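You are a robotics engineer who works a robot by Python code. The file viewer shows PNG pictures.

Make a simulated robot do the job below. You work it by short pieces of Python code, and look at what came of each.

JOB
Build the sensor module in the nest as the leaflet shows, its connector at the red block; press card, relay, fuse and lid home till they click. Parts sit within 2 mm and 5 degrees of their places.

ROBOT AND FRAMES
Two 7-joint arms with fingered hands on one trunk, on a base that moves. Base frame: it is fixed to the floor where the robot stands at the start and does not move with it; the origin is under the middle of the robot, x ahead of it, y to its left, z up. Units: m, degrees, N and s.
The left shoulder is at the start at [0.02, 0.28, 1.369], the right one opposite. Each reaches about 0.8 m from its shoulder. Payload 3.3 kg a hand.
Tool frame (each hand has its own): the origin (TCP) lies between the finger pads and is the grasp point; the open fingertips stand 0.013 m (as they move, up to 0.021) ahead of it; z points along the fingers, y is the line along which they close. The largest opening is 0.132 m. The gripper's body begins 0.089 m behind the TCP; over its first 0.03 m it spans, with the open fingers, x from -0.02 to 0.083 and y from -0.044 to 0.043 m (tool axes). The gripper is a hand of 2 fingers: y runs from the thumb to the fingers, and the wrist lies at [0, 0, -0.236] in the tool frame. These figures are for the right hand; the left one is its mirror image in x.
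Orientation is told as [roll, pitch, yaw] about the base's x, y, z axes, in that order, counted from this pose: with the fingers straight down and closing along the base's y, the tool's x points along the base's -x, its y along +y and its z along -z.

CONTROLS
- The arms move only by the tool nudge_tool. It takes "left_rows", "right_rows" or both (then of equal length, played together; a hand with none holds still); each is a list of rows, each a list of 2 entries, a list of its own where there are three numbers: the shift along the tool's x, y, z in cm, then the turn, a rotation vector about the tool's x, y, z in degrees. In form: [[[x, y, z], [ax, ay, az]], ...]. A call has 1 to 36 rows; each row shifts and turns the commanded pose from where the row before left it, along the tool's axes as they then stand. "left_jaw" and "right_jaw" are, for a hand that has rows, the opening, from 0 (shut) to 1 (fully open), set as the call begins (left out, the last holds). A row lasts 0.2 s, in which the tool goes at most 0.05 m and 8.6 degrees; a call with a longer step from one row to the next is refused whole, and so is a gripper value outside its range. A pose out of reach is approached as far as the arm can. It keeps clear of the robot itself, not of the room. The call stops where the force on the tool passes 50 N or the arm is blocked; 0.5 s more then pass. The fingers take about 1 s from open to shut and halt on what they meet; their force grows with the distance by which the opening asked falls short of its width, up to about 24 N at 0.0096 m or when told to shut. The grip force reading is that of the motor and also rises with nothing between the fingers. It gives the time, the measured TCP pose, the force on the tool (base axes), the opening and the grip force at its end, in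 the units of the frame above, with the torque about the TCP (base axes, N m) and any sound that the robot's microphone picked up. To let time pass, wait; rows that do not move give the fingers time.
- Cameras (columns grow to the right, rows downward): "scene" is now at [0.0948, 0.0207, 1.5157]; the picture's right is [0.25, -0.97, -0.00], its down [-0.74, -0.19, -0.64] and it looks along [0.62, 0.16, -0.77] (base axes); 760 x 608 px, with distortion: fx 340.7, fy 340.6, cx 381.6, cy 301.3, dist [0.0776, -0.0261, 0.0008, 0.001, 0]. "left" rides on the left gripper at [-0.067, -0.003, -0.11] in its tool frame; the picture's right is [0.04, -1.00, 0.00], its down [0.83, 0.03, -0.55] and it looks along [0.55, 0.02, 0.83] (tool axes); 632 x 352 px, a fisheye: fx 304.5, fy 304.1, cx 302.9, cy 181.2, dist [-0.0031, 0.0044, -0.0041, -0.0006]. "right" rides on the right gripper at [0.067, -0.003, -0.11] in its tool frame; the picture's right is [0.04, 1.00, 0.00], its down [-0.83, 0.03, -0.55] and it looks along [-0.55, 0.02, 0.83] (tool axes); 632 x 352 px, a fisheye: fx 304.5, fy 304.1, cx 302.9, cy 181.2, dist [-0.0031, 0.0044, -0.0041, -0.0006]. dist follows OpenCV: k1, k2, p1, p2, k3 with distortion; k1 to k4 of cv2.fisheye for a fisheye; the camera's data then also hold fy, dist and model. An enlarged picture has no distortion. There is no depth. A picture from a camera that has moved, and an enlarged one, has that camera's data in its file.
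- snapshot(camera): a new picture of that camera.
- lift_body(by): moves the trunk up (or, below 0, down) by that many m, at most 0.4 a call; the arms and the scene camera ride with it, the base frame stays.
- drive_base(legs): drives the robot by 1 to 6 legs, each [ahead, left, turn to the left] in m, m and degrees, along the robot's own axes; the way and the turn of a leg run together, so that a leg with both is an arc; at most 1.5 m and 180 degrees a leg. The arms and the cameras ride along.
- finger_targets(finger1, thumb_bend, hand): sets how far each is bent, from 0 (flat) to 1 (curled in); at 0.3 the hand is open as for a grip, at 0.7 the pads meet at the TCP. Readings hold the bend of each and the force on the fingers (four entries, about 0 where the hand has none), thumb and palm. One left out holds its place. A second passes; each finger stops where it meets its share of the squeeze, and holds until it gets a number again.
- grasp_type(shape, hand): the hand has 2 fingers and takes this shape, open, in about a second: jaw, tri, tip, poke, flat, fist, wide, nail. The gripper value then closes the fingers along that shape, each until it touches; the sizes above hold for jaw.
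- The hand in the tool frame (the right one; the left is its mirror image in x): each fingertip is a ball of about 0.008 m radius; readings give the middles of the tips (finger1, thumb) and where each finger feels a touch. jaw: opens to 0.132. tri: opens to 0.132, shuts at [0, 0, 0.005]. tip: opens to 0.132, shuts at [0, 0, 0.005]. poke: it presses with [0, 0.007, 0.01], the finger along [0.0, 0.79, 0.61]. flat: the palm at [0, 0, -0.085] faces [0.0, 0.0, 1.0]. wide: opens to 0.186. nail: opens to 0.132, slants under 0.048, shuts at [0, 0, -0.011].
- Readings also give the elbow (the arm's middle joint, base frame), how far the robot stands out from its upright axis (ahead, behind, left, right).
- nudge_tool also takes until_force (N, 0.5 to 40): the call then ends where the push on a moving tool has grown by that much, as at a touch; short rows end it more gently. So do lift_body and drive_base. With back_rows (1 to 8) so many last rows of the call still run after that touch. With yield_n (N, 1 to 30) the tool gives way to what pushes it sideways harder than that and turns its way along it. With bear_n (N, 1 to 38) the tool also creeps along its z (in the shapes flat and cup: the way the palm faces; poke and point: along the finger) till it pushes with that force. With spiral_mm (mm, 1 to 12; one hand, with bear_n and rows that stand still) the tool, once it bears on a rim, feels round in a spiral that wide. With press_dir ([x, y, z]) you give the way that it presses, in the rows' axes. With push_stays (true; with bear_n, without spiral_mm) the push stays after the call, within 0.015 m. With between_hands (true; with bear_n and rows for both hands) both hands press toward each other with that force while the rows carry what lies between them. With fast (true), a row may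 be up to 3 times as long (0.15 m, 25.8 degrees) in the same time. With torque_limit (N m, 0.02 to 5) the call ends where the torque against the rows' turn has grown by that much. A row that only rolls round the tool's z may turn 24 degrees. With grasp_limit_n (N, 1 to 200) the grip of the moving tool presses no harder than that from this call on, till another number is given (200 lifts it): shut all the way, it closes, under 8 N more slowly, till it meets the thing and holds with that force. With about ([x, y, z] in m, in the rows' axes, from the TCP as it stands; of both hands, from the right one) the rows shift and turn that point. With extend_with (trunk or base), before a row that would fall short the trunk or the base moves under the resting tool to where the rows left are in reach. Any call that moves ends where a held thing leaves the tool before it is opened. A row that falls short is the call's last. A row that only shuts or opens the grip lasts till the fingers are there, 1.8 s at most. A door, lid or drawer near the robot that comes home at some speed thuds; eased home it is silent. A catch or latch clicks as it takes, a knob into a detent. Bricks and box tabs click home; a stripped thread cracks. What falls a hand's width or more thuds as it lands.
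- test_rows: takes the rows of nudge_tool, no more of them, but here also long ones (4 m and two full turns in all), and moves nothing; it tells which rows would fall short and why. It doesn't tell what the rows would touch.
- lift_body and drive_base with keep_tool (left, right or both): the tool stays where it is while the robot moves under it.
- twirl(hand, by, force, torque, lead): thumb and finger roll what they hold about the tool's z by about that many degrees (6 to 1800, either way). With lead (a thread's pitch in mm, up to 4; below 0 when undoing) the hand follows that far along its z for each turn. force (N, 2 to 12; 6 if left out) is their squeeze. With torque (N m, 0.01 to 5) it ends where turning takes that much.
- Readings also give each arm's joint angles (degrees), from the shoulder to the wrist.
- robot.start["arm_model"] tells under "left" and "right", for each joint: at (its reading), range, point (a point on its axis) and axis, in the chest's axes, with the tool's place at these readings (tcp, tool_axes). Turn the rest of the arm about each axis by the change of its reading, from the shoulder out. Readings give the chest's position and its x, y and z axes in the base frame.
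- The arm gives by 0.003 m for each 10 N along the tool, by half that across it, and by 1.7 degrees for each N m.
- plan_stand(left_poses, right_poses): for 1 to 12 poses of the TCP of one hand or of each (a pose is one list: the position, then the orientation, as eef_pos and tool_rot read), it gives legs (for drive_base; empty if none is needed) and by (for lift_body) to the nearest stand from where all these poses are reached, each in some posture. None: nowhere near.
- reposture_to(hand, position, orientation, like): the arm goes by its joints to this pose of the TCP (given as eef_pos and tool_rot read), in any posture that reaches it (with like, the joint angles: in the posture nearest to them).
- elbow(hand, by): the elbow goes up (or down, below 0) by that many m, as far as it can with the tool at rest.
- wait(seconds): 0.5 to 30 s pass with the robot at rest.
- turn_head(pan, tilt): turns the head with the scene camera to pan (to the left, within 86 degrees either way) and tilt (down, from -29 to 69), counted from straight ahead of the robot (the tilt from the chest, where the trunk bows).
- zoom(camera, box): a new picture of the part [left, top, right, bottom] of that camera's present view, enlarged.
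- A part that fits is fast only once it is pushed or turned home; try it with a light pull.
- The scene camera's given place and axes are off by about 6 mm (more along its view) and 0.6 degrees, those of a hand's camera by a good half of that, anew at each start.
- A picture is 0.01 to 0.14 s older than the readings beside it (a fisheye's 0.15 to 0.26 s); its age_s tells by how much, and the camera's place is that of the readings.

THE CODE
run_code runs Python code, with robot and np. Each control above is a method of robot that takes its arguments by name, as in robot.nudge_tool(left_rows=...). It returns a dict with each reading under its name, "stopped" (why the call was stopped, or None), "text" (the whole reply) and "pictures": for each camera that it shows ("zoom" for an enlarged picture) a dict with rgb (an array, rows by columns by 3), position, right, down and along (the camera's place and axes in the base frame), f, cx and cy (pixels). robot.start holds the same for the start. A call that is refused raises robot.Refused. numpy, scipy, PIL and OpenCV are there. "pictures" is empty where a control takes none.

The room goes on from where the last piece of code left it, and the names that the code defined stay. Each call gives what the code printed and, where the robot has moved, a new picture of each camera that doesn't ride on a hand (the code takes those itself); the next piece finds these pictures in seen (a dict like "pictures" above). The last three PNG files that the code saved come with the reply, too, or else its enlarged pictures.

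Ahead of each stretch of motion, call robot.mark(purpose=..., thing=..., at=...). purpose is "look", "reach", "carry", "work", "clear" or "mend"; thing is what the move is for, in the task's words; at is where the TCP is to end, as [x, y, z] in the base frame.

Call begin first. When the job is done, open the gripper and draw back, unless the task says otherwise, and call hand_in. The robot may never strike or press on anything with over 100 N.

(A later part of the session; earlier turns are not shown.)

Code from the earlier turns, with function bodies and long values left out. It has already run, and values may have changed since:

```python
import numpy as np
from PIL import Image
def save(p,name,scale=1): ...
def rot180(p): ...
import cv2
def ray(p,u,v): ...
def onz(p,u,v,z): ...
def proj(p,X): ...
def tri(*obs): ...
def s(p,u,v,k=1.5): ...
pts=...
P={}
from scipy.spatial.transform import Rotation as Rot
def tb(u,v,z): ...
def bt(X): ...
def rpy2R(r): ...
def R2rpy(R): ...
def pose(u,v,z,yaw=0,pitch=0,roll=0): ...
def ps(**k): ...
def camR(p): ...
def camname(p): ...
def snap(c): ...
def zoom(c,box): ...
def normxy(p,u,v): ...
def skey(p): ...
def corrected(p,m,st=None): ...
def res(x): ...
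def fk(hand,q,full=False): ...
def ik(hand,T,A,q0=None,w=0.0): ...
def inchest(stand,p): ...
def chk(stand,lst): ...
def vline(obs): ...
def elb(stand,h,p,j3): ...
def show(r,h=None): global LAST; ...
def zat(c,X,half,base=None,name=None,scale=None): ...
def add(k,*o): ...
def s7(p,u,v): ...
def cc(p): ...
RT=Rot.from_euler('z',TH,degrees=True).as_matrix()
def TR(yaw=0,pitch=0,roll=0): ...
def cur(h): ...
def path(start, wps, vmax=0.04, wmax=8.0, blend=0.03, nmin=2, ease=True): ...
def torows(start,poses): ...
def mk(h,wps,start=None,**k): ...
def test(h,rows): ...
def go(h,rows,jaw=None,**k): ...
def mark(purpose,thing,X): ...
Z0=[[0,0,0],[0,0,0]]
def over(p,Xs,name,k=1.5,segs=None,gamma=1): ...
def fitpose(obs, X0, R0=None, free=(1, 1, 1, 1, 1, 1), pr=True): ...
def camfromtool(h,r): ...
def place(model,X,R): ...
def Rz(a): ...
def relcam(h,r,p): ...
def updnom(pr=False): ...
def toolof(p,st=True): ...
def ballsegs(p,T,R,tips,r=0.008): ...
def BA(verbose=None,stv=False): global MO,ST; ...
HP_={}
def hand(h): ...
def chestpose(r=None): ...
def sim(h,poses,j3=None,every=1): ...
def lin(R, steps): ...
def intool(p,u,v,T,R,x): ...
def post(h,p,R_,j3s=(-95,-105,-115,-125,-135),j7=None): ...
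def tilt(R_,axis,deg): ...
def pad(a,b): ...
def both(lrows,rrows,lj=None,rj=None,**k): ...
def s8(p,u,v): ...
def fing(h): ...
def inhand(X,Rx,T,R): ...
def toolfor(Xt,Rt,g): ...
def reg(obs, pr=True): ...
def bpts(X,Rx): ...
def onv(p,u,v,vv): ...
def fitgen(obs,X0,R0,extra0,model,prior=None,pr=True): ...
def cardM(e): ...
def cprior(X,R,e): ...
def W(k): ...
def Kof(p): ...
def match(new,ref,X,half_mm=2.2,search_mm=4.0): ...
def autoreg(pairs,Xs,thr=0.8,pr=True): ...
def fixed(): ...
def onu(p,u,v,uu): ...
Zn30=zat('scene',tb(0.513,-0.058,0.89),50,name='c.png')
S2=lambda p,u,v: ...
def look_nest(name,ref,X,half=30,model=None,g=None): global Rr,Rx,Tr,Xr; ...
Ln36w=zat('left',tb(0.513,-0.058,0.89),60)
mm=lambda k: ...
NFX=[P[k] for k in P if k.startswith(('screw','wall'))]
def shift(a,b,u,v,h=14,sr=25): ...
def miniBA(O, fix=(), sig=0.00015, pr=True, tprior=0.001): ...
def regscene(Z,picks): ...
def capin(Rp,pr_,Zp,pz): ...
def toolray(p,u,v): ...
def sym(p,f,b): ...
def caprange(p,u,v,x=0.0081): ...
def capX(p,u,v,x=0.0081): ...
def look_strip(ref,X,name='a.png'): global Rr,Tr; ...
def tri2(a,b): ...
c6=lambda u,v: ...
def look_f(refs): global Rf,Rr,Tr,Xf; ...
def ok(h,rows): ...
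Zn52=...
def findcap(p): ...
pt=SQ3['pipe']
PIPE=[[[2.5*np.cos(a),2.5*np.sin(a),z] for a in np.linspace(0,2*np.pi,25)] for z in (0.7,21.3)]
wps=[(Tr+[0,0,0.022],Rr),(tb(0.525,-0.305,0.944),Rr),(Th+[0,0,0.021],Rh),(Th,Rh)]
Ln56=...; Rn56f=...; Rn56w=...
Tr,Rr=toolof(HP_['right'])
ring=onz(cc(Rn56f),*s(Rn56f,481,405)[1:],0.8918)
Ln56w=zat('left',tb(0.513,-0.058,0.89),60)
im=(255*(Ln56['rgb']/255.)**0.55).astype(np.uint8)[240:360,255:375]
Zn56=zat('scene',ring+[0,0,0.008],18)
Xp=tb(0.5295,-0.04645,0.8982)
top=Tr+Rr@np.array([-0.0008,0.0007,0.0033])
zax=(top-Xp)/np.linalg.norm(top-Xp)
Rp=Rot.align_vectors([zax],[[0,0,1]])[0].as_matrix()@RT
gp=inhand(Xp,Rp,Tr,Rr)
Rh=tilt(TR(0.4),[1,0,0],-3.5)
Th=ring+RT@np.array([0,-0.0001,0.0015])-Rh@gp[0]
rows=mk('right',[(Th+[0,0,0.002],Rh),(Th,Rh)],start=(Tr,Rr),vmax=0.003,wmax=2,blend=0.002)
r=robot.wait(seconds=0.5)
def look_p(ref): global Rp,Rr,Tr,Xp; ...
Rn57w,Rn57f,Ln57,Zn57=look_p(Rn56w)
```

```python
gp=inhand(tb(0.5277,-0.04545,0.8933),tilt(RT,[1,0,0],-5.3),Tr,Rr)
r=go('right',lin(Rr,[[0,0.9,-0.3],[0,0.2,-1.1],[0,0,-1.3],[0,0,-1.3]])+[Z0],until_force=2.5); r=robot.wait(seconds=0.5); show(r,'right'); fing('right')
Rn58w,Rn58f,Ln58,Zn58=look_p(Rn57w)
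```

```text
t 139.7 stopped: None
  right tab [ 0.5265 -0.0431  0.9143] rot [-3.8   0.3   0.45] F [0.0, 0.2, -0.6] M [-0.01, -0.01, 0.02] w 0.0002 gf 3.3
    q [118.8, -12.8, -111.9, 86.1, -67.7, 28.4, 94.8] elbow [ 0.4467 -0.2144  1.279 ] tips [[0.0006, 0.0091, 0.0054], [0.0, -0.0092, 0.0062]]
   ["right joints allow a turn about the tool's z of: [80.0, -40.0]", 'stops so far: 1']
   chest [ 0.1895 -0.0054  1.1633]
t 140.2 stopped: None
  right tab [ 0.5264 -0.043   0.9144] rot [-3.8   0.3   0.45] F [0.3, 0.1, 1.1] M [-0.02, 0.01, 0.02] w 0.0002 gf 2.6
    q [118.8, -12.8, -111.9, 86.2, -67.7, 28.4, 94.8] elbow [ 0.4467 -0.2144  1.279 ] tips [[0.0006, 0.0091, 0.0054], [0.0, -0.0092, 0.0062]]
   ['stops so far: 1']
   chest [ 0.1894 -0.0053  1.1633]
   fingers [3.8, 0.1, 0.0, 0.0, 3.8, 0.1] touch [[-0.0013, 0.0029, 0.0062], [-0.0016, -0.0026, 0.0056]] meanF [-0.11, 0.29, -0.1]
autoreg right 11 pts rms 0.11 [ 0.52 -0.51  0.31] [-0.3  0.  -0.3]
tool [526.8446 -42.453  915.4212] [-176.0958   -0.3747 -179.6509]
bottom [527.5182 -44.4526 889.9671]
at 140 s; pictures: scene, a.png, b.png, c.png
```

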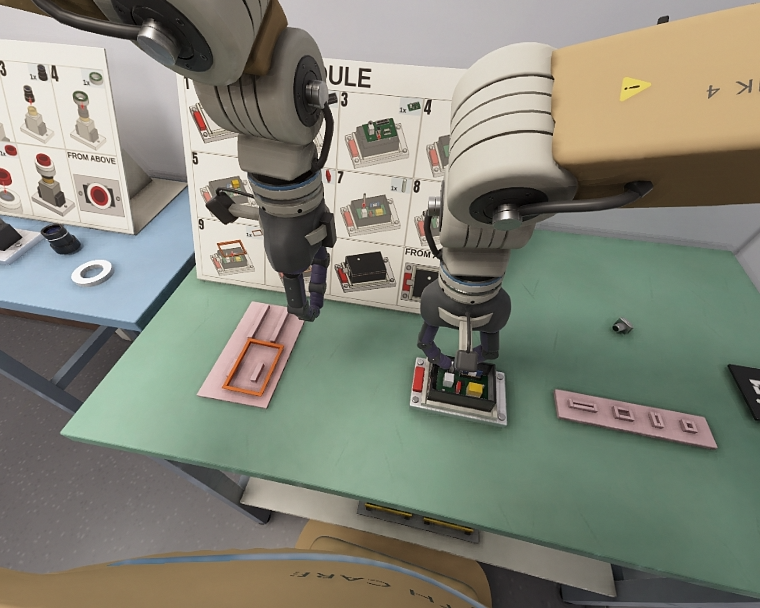

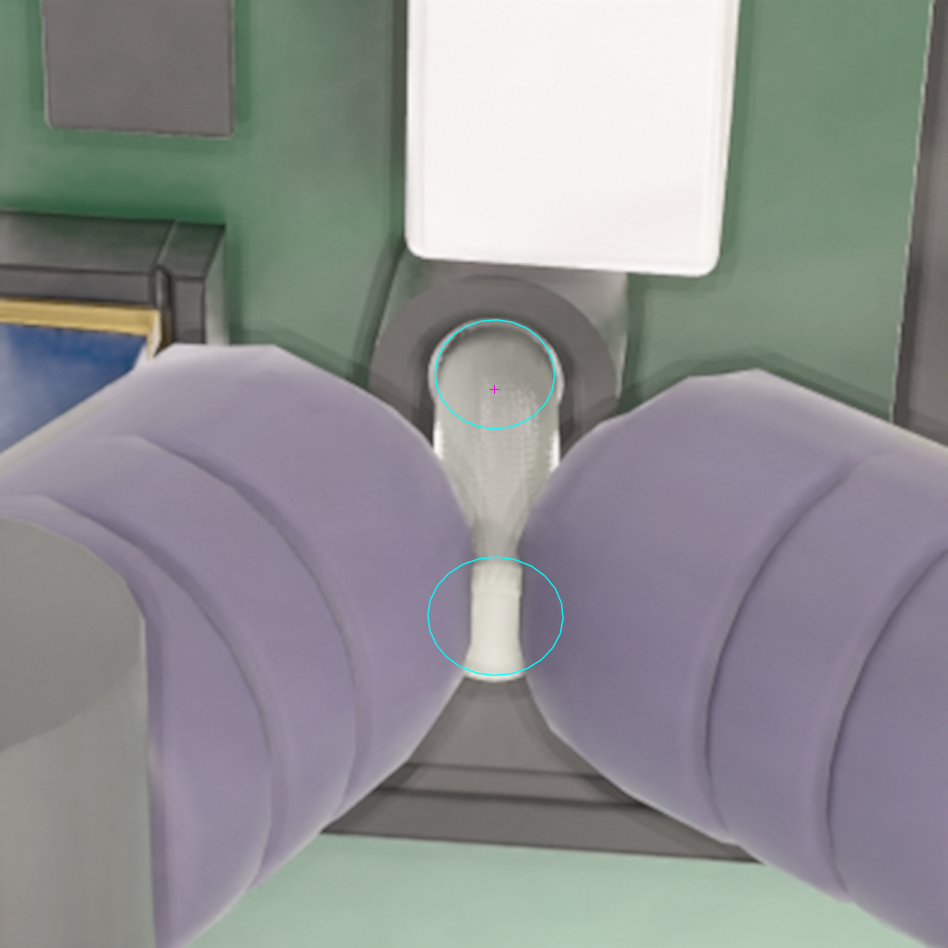

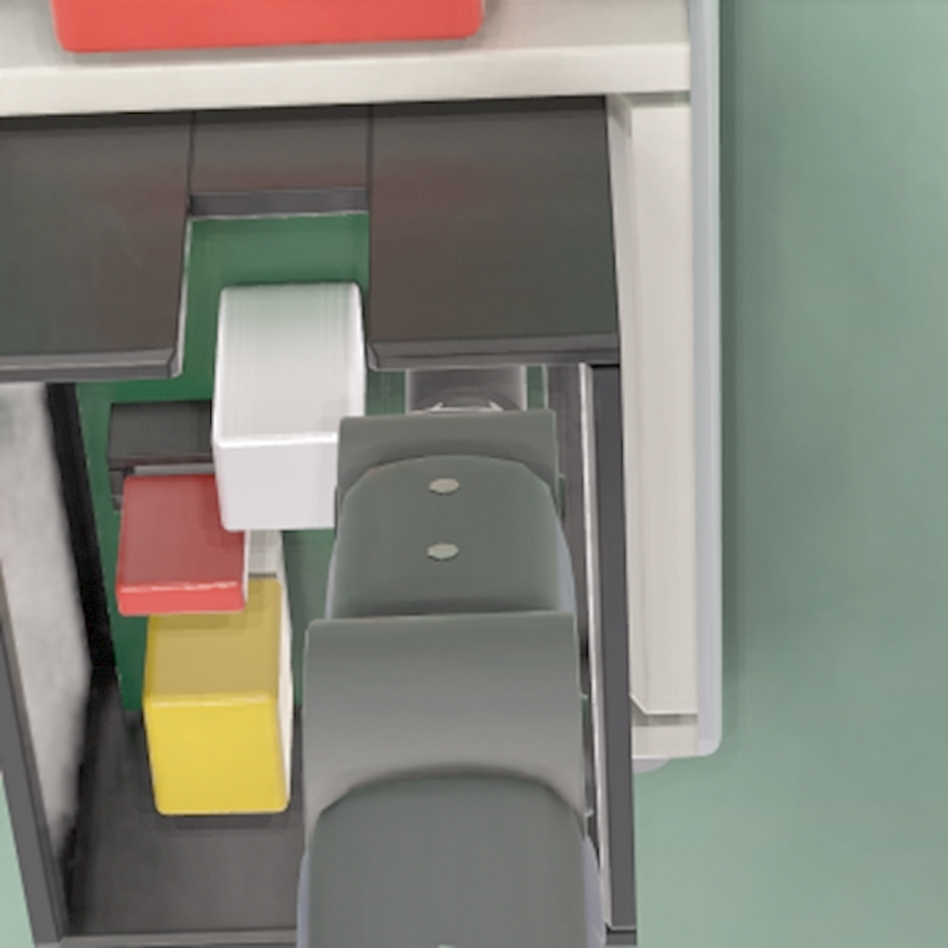

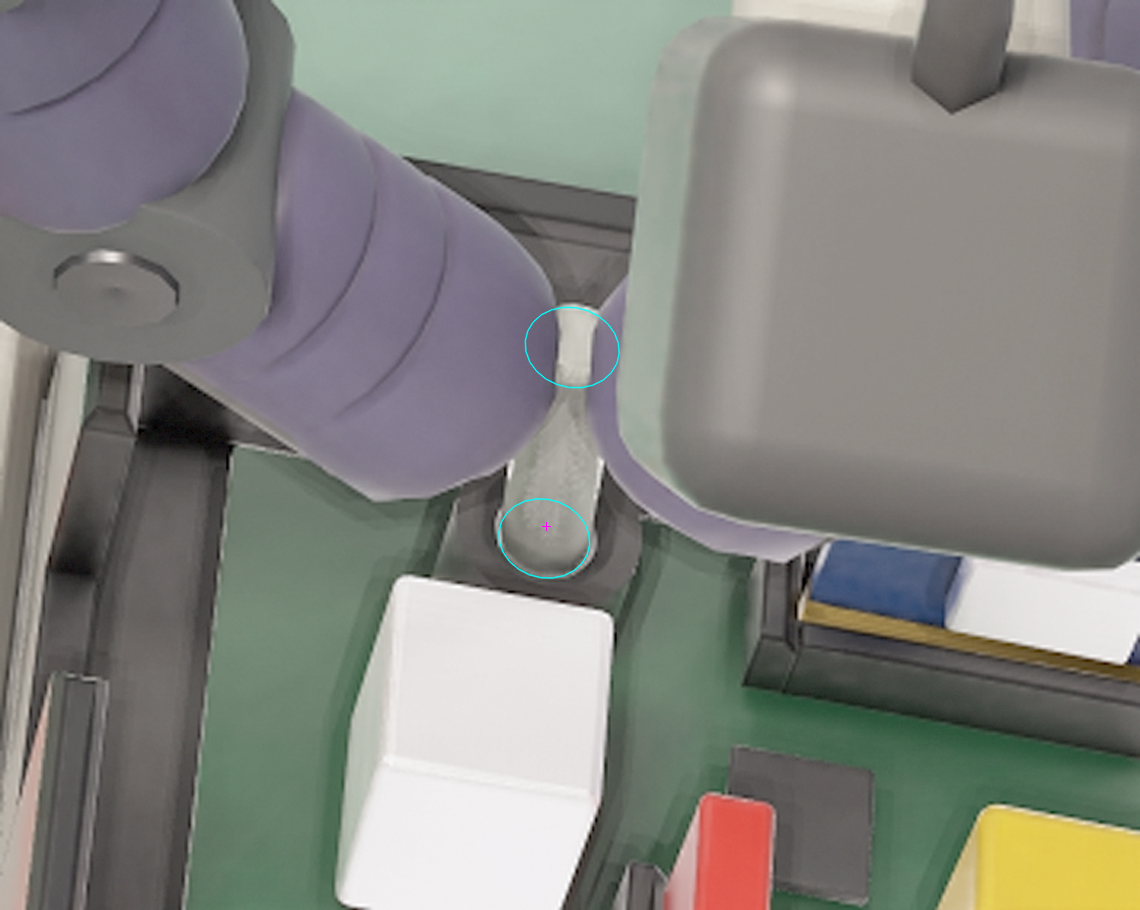

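```python
mark('clear','light pipe',Tr+[0,0,0.025])
r=go('right',[Z0,Z0],jaw=0.052); fing('right')
Rn59w,Rn59f,Ln59,Zn59=look_p(Rn58w)
```

```text
t 141.5 stopped: None
  right tab [ 0.5265 -0.043   0.9144] rot [-3.8   0.3   0.45] F [0.5, -0.5, -0.4] M [-0.01, 0.01, -0.01] w 0.0065 gf 0.1
    q [118.8, -12.8, -111.9, 86.2, -67.7, 28.4, 94.8] elbow [ 0.4467 -0.2144  1.279 ] tips [[0.0005, 0.0125, 0.0053], [0.0003, -0.0129, 0.0049]]
   ["right joints allow a turn about the tool's z of: [80.0, -40.0]", 'stops so far: 1']
   chest [ 0.1894 -0.0053  1.1633]
   fingers [0.0, 0.0, 0.1, 0.0, 0.1, 0.0] touch None meanF [-0.04, 0.2, 0.22]
autoreg right 13 pts rms 0.106 [ 0.55 -0.46  0.26] [-0.5  0.2 -0.5]
tool [526.8672 -42.422  915.4749] [-176.0932   -0.379  -179.6658]
bottom [527.5384 -44.4229 890.0208]
at 141 s; pictures: scene, a.png, b.png, c.png
```

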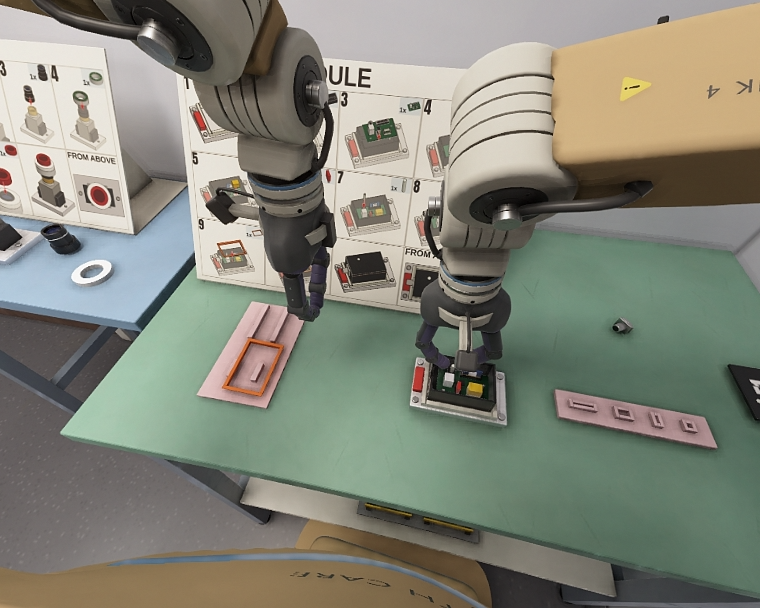

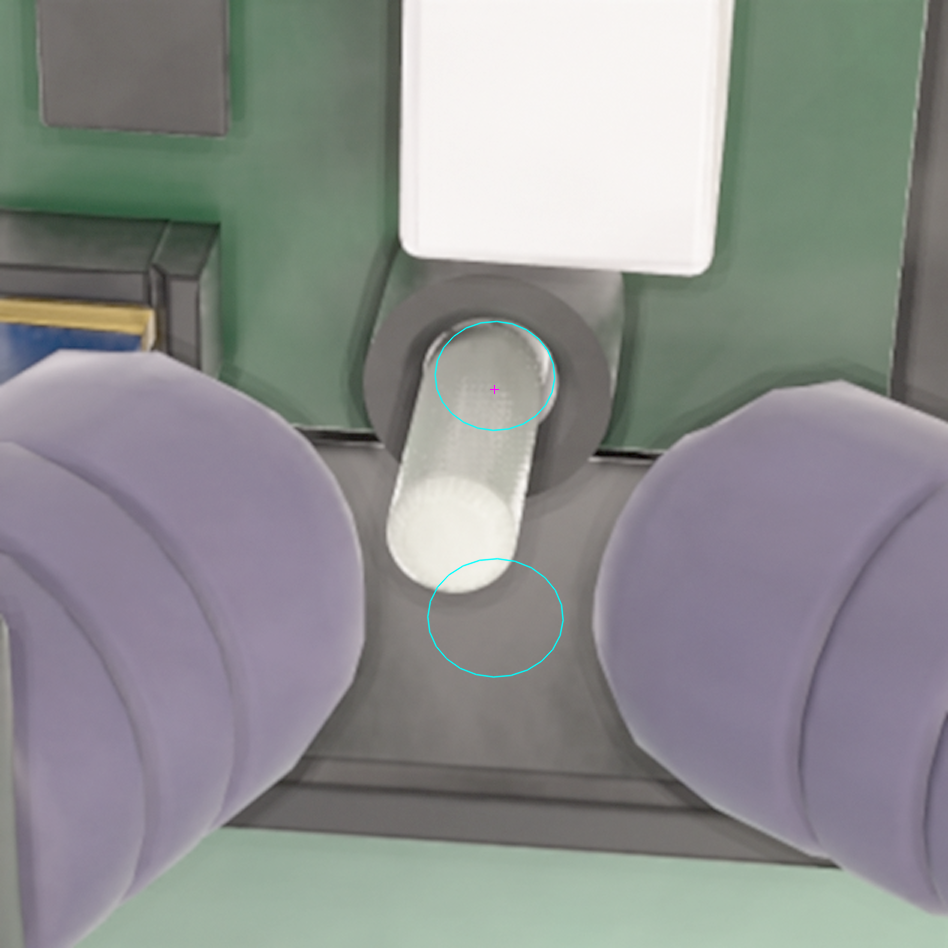

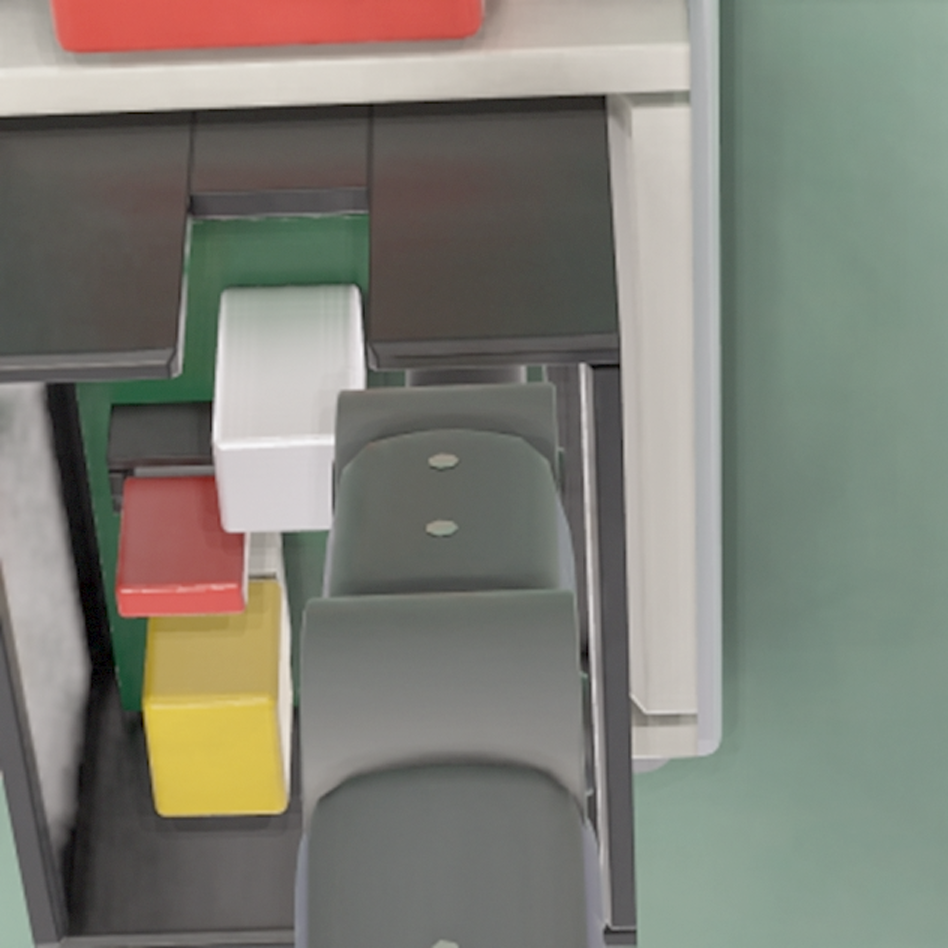

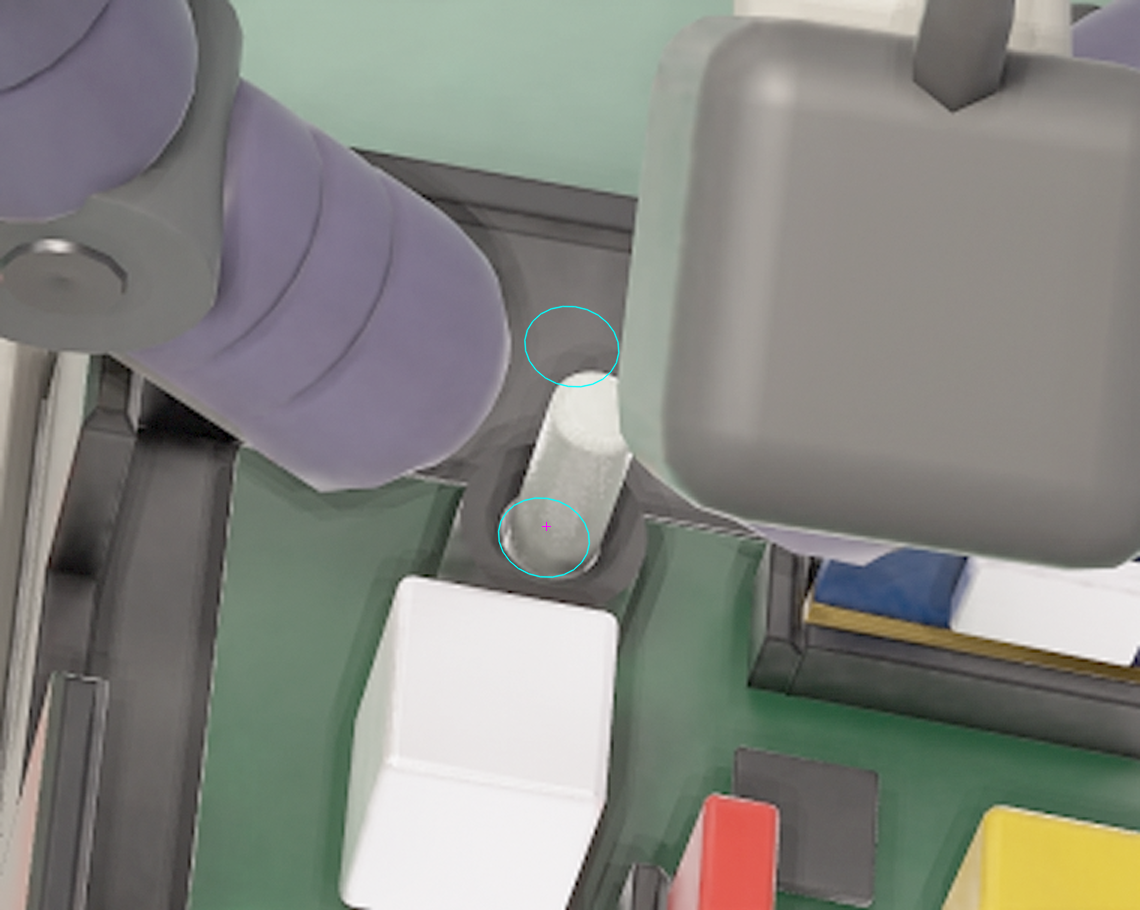

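```python
print('pipe top',onu(*s(Rn59f,452,537),0.5276))
Zc60=zat('scene',tb(0.675,-0.300,0.870),14); over(Zc60,[P[k] for k in P if k.startswith('conn ')],'a.png',gamma=0.6)
for k in P:
    if k.startswith('conn '): print(k,np.round(bt(P[k])*1000,1),len(pts.get(k,[])))
names=[n for n,v in globals().items() if isinstance(v,dict) and 'rgb' in v and 'cam' in v]
c0=tb(0.675,-0.300,0.870)
for n in names:
    p=globals()[n]
    try:
        u,v=proj(cc(p),c0)[0]; H,Wd=p['rgb'].shape[:2]; dd=(c0-p['position']); 
        if 0<u<Wd and 0<v<H and dd@p['along']>0: print(n,p['cam'],'px/mm',round(p['f']/np.linalg.norm(dd)/1000,1),np.round(bt(p['position']),2))
    except Exception as e: pass
lf=tb(0.70,-0.0,0.98)
for n in names:
    p=globals()[n]
    u,v=proj(cc(p),lf)[0]; H,Wd=p['rgb'].shape[:2]; dd=(lf-p['position'])
    if p['cam']=='scene' and 0<u<Wd and 0<v<H and p['f']>800: print('leaf',n,round(p['f']))
```

```text
pipe top [527.6  -44.7  905.07]
conn face [ 668.9 -289.   869.9] 3
conn a [ 685.  -294.2  878.7] 2
conn b [ 667.5 -305.6  879.3] 2
conn c [ 667.1 -305.4  861.7] 2
conn d [ 674.  -309.4  879.3] 2
conn e [ 672.2 -312.9  874.8] 2
conn f [ 686.9 -301.5  877.7] 2
conn g [ 668.2 -307.5  880.4] 2
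conn h [ 686.5 -296.4  879. ] 2
p right px/mm 0.5 [ 0.22 -0.27  1.21]
R0 right px/mm 0.5 [ 0.22 -0.27  1.21]
Zc scene px/mm 6.1 [ 0.1  -0.02  1.52]
Rs right px/mm 2.2 [ 0.22 -0.27  1.21]
Rl right px/mm 1.6 [ 0.22 -0.27  1.21]
S0 scene px/mm 0.4 [ 0.1  -0.02  1.52]
S1 scene px/mm 0.4 [0.27 0.01 1.52]
R1 right px/mm 0.7 [ 0.47 -0.2   1.21]
Rc1 right px/mm 5.8 [ 0.47 -0.2   1.21]
S3 scene px/mm 0.5 [0.28 0.01 1.31]
S4 scene px/mm 0.5 [0.28 0.01 1.31]
S5 scene px/mm 0.5 [0.28 0.01 1.31]
S6 scene px/mm 0.5 [0.28 0.01 1.31]
R6 right px/mm 1.0 [ 0.43 -0.26  1.06]
S7 scene px/mm 0.5 [0.28 0.01 1.31]
S8 scene px/mm 0.5 [0.28 0.01 1.31]
S9 scene px/mm 0.5 [0.28 0.01 1.31]
S10 scene px/mm 0.5 [0.28 0.01 1.31]
L11 left px/mm 0.8 [ 0.45 -0.04  1.05]
S11 scene px/mm 0.5 [0.28 0.01 1.31]
R11 right px/mm 1.0 [ 0.43 -0.26  1.05]
L12 left px/mm 0.8 [ 0.45 -0.04  1.02]
S12 scene px/mm 0.5 [0.28 0.01 1.31]
L13 left px/mm 0.8 [ 0.45 -0.04  1.01]
S13 scene px/mm 0.5 [0.28 0.01 1.31]
L14 left px/mm 0.8 [ 0.45 -0.04  1.02]
S15 scene px/mm 0.5 [0.28 0.01 1.31]
L15 left px/mm 0.5 [0.53 0.2  1.1 ]
R15 right px/mm 1.1 [ 0.46 -0.22  1.02]
L16 left px/mm 0.8 [0.52 0.03 1.03]
S16 scene px/mm 0.5 [0.28 0.01 1.31]
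L17 left px/mm 0.8 [0.52 0.03 1.03]
S17 scene px/mm 0.5 [0.28 0.01 1.31]
L18 left px/mm 0.8 [0.51 0.03 1.02]
S18 scene px/mm 0.5 [0.28 0.01 1.31]
R19 right px/mm 1.1 [ 0.46 -0.22  1.  ]
R20 right px/mm 1.1 [ 0.46 -0.22  1.  ]
S21 scene px/mm 0.5 [0.28 0.01 1.31]
L21 left px/mm 0.5 [0.53 0.21 1.09]
R21 right px/mm 0.8 [ 0.46 -0.06  1.03]
R22 right px/mm 0.9 [ 0.46 -0.06  1.02]
S22 scene px/mm 0.5 [0.28 0.01 1.31]
R23 right px/mm 0.9 [ 0.46 -0.06  1.02]
R24 right px/mm 0.9 [ 0.46 -0.06  1.02]
R25 right px/mm 0.9 [ 0.46 -0.06  1.02]
R26 right px/mm 0.8 [ 0.46 -0.05  1.02]
pr right px/mm 0.8 [ 0.46 -0.05  1.02]
pl left px/mm 0.5 [0.53 0.21 1.09]
Zc60 scene px/mm 8.4 [0.28 0.01 1.31]
at 141 s; pictures: a.png
```

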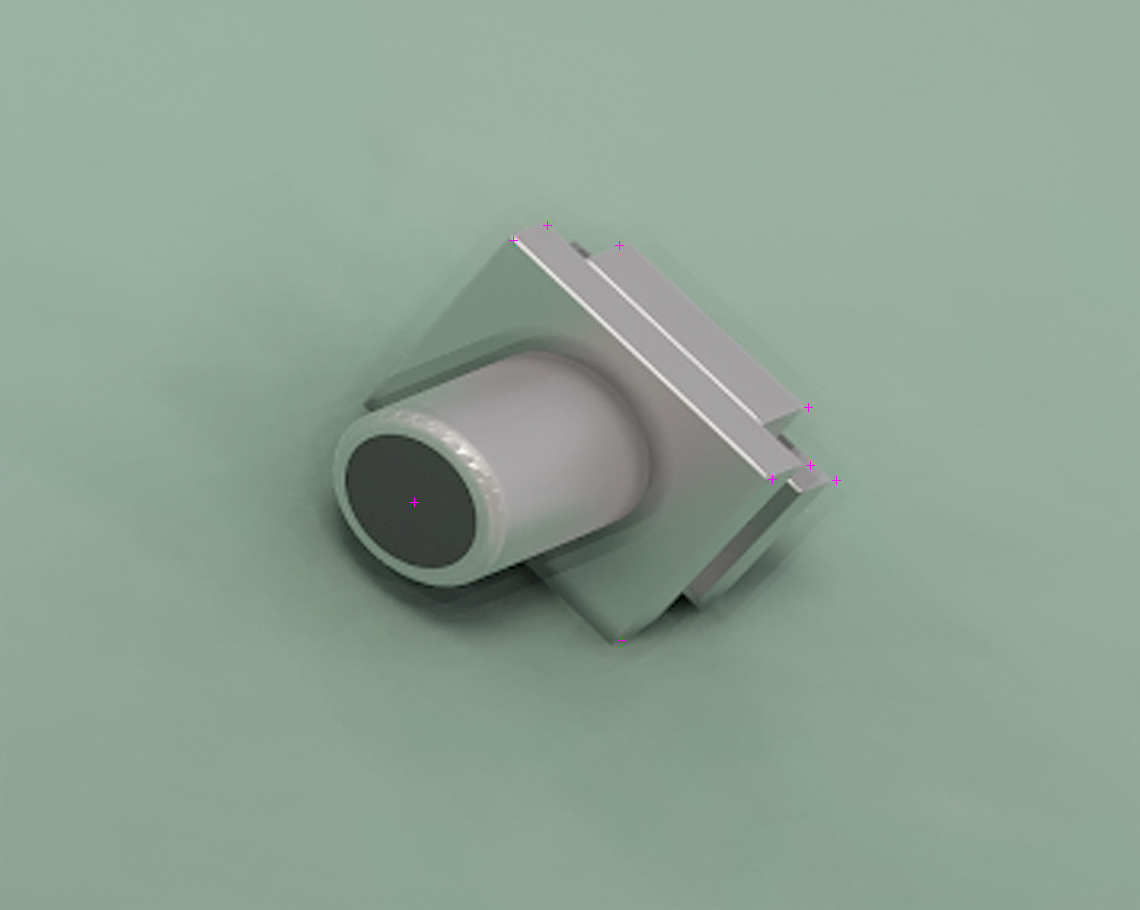

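```python
cface=P['conn face']; cdir=RT@np.array([np.cos(np.radians(123.5)),np.sin(np.radians(123.5)),0])
gpt=cface-cdir*0.0035
def poses_conn(tiltdeg):
    Rg=TR(123.5); Rg=Rg@Rot.from_euler('y',-tiltdeg,degrees=True).as_matrix()
    Rn=TR(90.4)@Rot.from_euler('y',-tiltdeg,degrees=True).as_matrix()
    return Rg,Rn
for td in (0,8,15):
    Rg,Rn=poses_conn(td); print(td,'tool z in table',np.round(RT.T@Rn[:,2],2))
    wps=[(Tr+[0,0,0.018],Rr),(tb(0.56,-0.12,0.945),TR(30)),(gpt+[0,0,0.05],Rg),(gpt+[0,0,0.007],Rg),(gpt+[0,0,0.06],Rg),(tb(0.512,-0.012,0.935),Rn),(tb(0.512,-0.007,0.925),Rn),(tb(0.512,-0.007,0.902),Rn)]
    st=(Tr,Rr); rows=torows(st,[w for w in wps])
    print(robot.test_rows(right_rows=rows)['text'][:500])
q=zoom('left',[520,120,631,330]); save(q,'a.png',1.5)
```

```text
0 tool z in table [ 0.  0. -1.]
every row is in reach
right fingertips at the last pose, as now bent (base frame): [[0.467, 0.176, 0.895], [0.49, 0.185, 0.896]]
8 tool z in table [-0.    0.14 -0.99]
every row is in reach
right fingertips at the last pose, as now bent (base frame): [[0.467, 0.177, 0.895], [0.49, 0.186, 0.896]]
15 tool z in table [-0.    0.26 -0.97]
every row is in reach
right fingertips at the last pose, as now bent (base frame): [[0.466, 0.177, 0.895], [0.49, 0.186, 0.896]]
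at 141 s; pictures: scene, a.png
```

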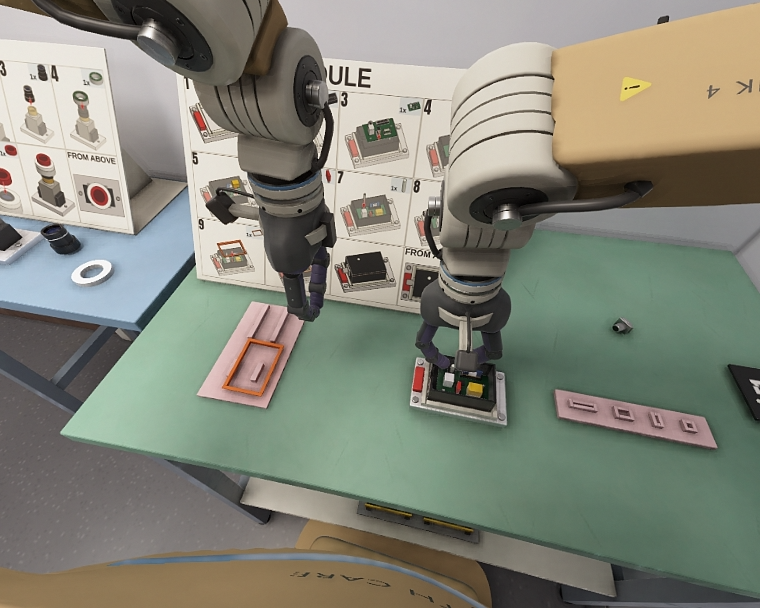

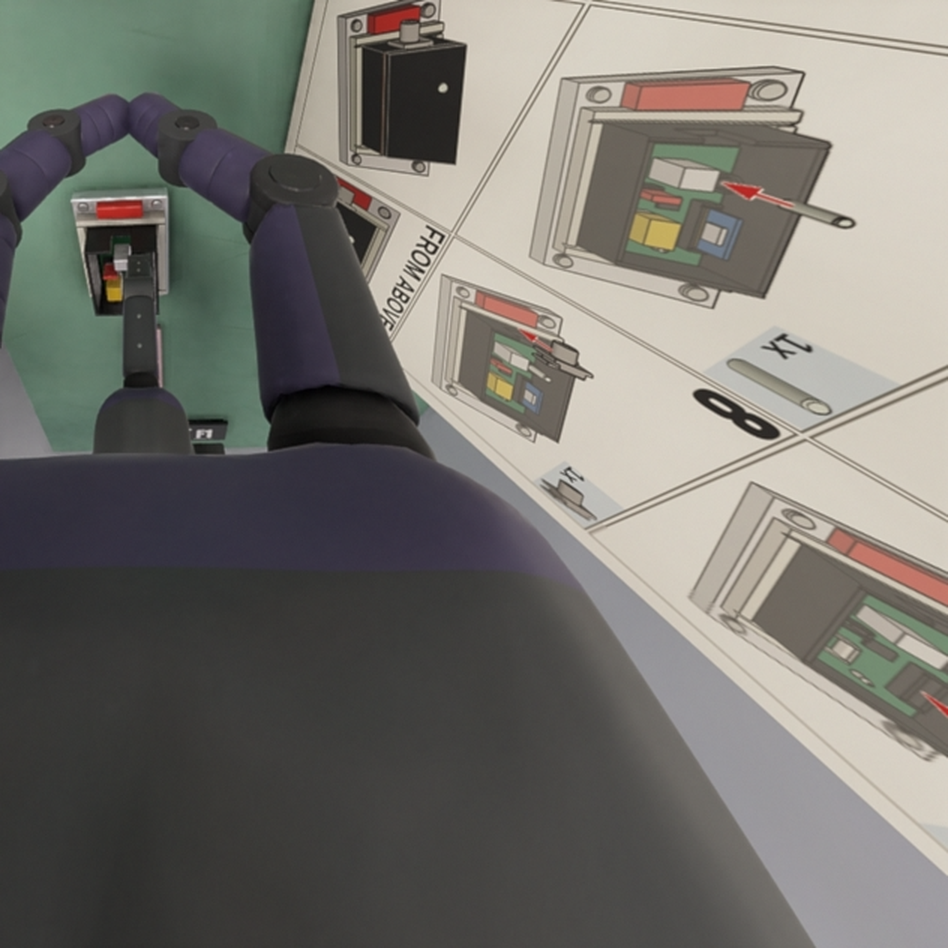

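```python
Rg,Rn=poses_conn(6)
r=go('right',lin(Rr,[[0,0,2],[0,0,4],[0,0,5]]))
T1=Tr+[0,0,0.011]
tgt=gpt+np.array([0,0,0.028])
wps=[(T1+[0,0,0.014],Rr),(tb(0.600,-0.190,0.945),TR(60)),(tgt+[0,0,0.030],Rg),(tgt,Rg)]
rows=mk('right',wps,start=(T1,Rr),vmax=0.036,wmax=8,blend=[0.012,0.05,0.02])
if ok('right',rows):
    mark('reach','connector',gpt+np.array([0,0,0.007]))
    r=go('right',rows,jaw=0.17,grasp_limit_n=6); r=robot.wait(seconds=0.5); show(r,'right')
    Tr,Rr=hand('right')
    Rk60=zat('right',tb(0.675,-0.298,0.872),45,base=HP_['right']); over(Rk60,[P[k] for k in P if k.startswith('conn ')],'a.png',gamma=0.7)
    Zk60=zat('scene',tb(0.675,-0.300,0.880),24); over(Zk60,[P[k] for k in P if k.startswith('conn ')],'b.png',gamma=0.7)
    q=zoom('scene',[405,180,490,248]); save(q,'c.png',1.5)
```

```text
t 142.5 stopped: None
  right tab [ 0.5258 -0.0429  0.9257] rot [-3.8   0.3   0.45] F [0.3, 0.5, 0.0] M [0.01, 0.02, -0.01] w 0.0053 gf 0.1
    q [120.3, -12.5, -111.0, 86.1, -68.6, 29.7, 94.4] elbow [ 0.4438 -0.2115  1.2883] tips [[0.0005, 0.0125, 0.0053], [-0.0008, -0.0116, 0.0048]]
   ["right joints allow a turn about the tool's z of: [80.0, -40.0]", 'stops so far: 1']
   chest [ 0.1893 -0.0053  1.1633]
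23 rows: every row is in reach
t 148.0 stopped: None
  right tab [ 0.6699 -0.2903  0.8955] rot [ -0.5   -6.2  123.85] F [0.5, -0.6, 0.3] M [0.0, 0.02, 0.0] w 0.0211 gf 0.0
    q [110.1, 13.1, -132.2, 55.4, -65.6, 41.5, -83.0] elbow [ 0.4673 -0.3489  1.2367] tips [[-0.0001, 0.0195, 0.0065], [-0.0001, -0.0202, 0.0051]]
   ["right joints allow a turn about the tool's z of: [270.0, -100.0]", 'stops so far: 1']
   chest [ 0.189  -0.0067  1.1646]
t 148.5 stopped: None
  right tab [ 0.6699 -0.2905  0.8955] rot [ -0.5   -6.2  123.75] F [-0.4, 0.1, -0.2] M [0.01, 0.02, -0.01] w 0.0211 gf 0.0
    q [110.1, 13.1, -132.3, 55.3, -65.7, 41.6, -83.0] elbow [ 0.4673 -0.3489  1.2367] tips [[-0.0001, 0.0195, 0.0065], [-0.0001, -0.0202, 0.0051]]
   ['stops so far: 1']
   chest [ 0.189  -0.0067  1.1646]
at 149 s; pictures: scene, a.png, b.png, c.png
```

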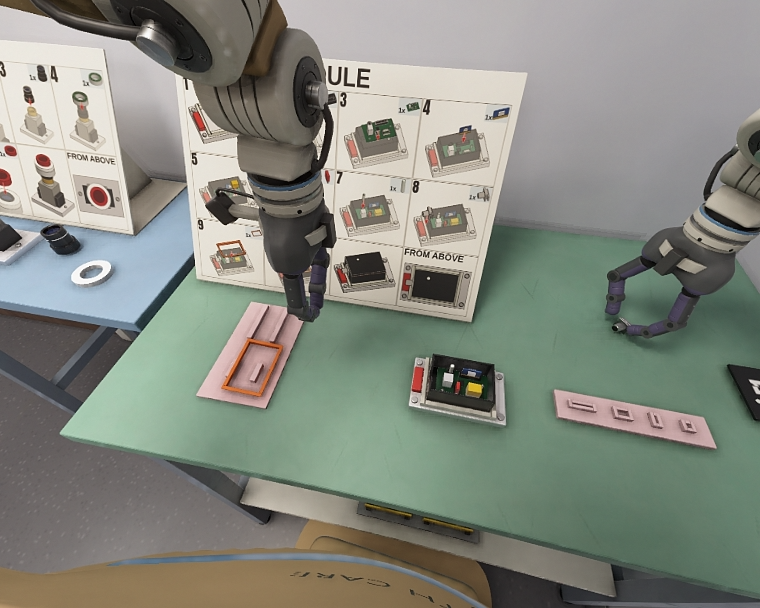

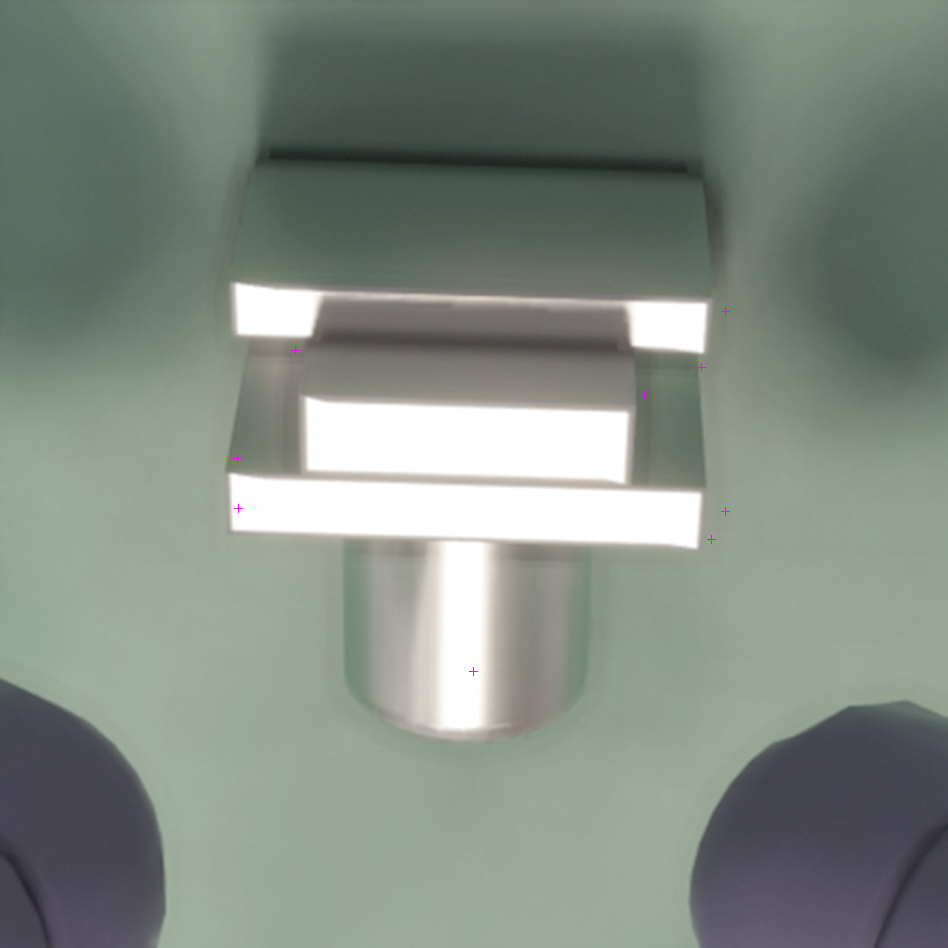

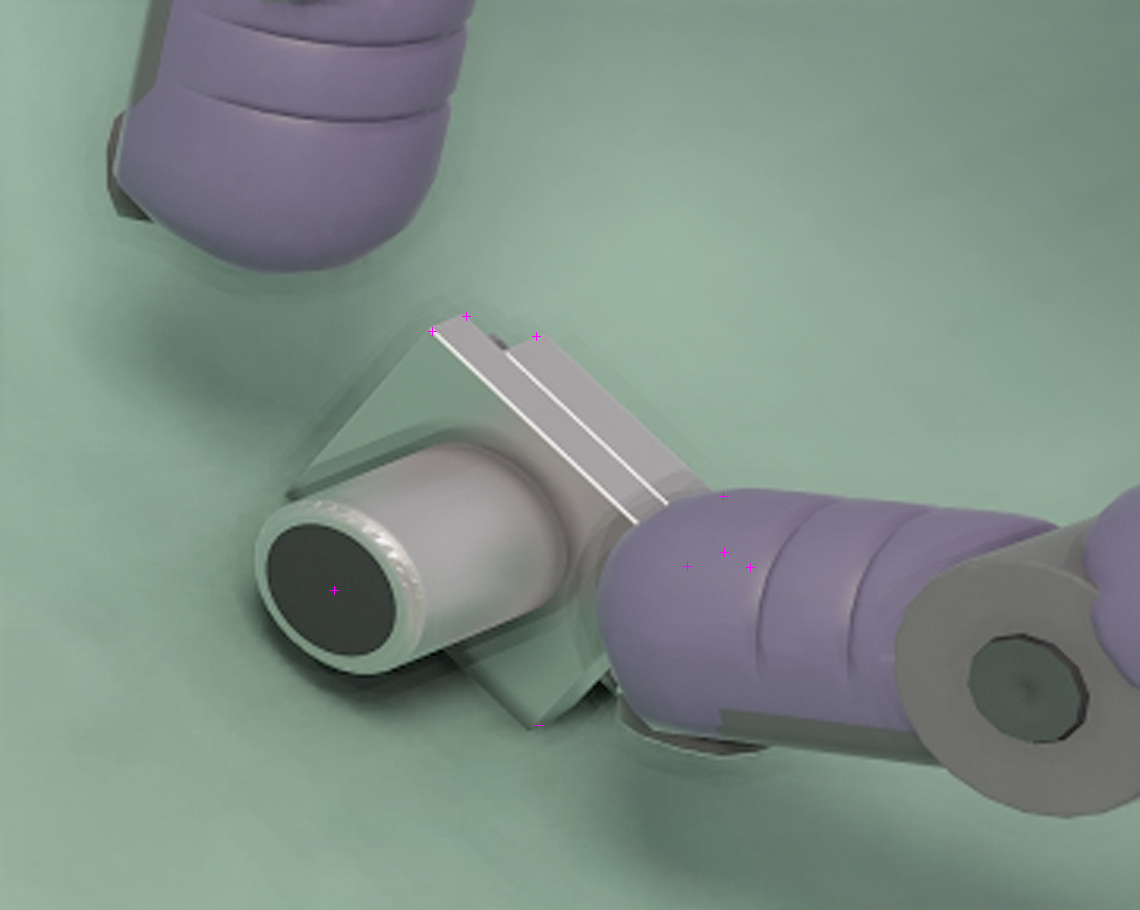

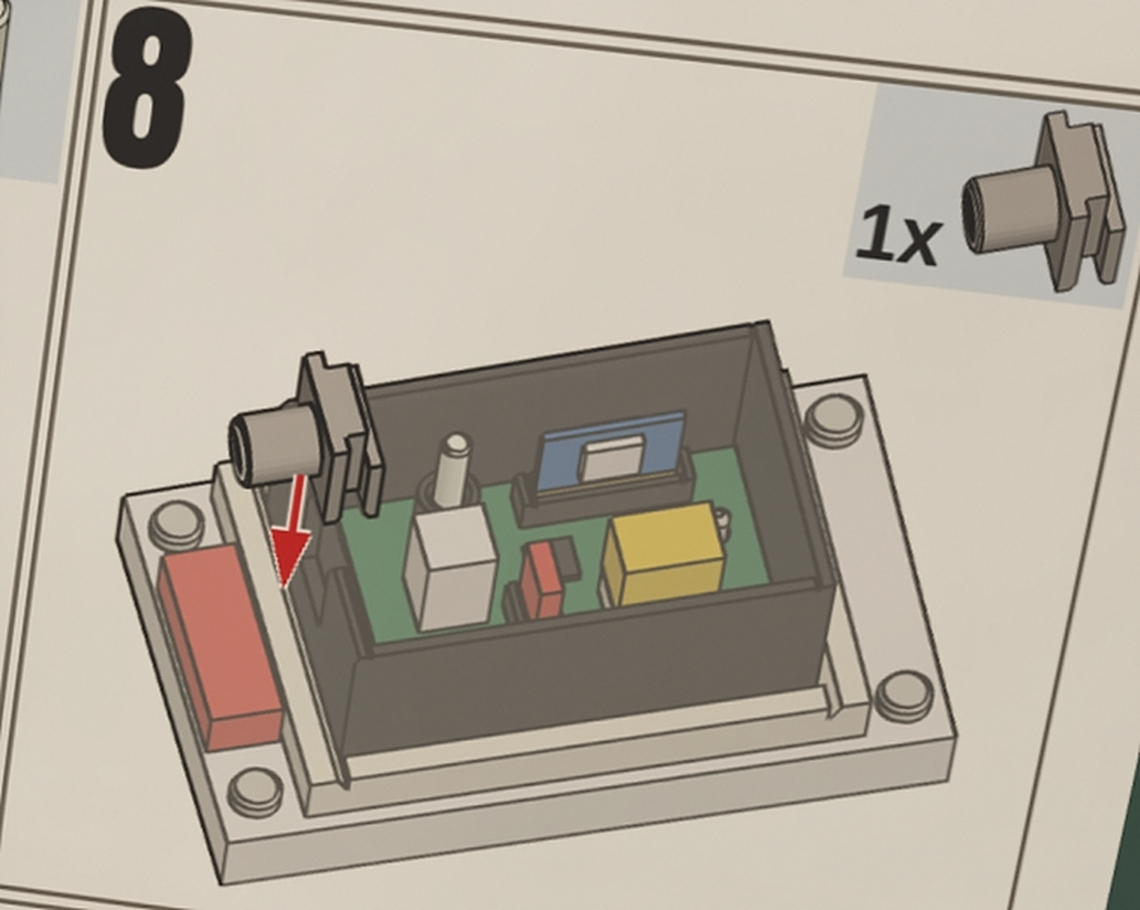

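```python
Oc={'oo-':[s(Rk60,231,532),s(Zc60,511,237),s(Zk60,430,328)],'oo+':[s(Rk60,699,549),s(Zc60,768,479)],'oi-':[s(Rk60,229,474),s(Zc60,546,223),s(Zk60,465,314)],'oi+':[s(Rk60,703,491),s(Zc60,805,465)],
'ci-':[s(Rk60,304,399),s(Zc60,621,243),s(Zk60,540,334)],'ci+':[s(Rk60,630,410),s(Zc60,803,405)],'ig+':[s(Rk60,704,352),s(Zc60,798,492)],'ii+':[s(Rk60,708,301),s(Zc60,831,481)],'ib+':[s(Rk60,704,178),s(Zc60,703,609)]}
Rk60w=zat('right',Tr,115,base=HP_['right']); cp=findcap(Rk60w); capf=capX(*cp); print(capf*1000)
capb=capf*np.array([-1,1,1])
# tie: back cap of the finger in the head camera
SC=miniBA(Oc,tprior=0.0015)
Tr,Rr=toolof(HP_['right']); print('tool',bt(Tr)*1000)
over(Zk60,list(SC.values())+[Tr+Rr@capb],'b.png',gamma=0.7,segs=ballsegs(Zk60,Tr,Rr,LAST['right_fingertips']))
im=cv2.resize(Rk60w['rgb'],None,fx=2,fy=2,interpolation=cv2.INTER_CUBIC); cv2.drawMarker(im,(int(cp[1]*2+.5),int(cp[2]*2+.5)),(255,0,255),cv2.MARKER_CROSS,9,1); Image.fromarray(im).save('c.png')
```

```text
cap 0.40819126
[  8.1     26.6748 -12.5684]
oo- [ 684.63 -293.42  879.23] [0.01 0.01 0.04]
oo+ [ 667.39 -305.08  879.28] [0.02 0.09]
oi- [ 686.25 -295.85  879.35] [0.02 0.03 0.06]
oi+ [ 669.04 -307.51  879.4 ] [0.05 0.21]
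ci- [ 685.58 -300.59  879.12] [0.07 0.19 0.1 ]
ci+ [ 673.98 -308.67  879.4 ] [0.01 0.05]
ig+ [ 671.33 -310.69  873.94] [0.01 0.05]
ii+ [ 672.7  -312.78  874.1 ] [0.03 0.12]
ib+ [ 672.29 -312.61  859.79] [0.06 0.25]
right [-0.08 -0.25  0.19] [ 0.1 -0.   0.1]
scene [ 0.1   0.13 -0.12] [-0.   0.1  0. ]
scene [-0.01  0.12 -0.08] [0.1 0.1 0. ]
tool [ 671.559  -291.0747  896.3319]
at 149 s; pictures: b.png, c.png
```

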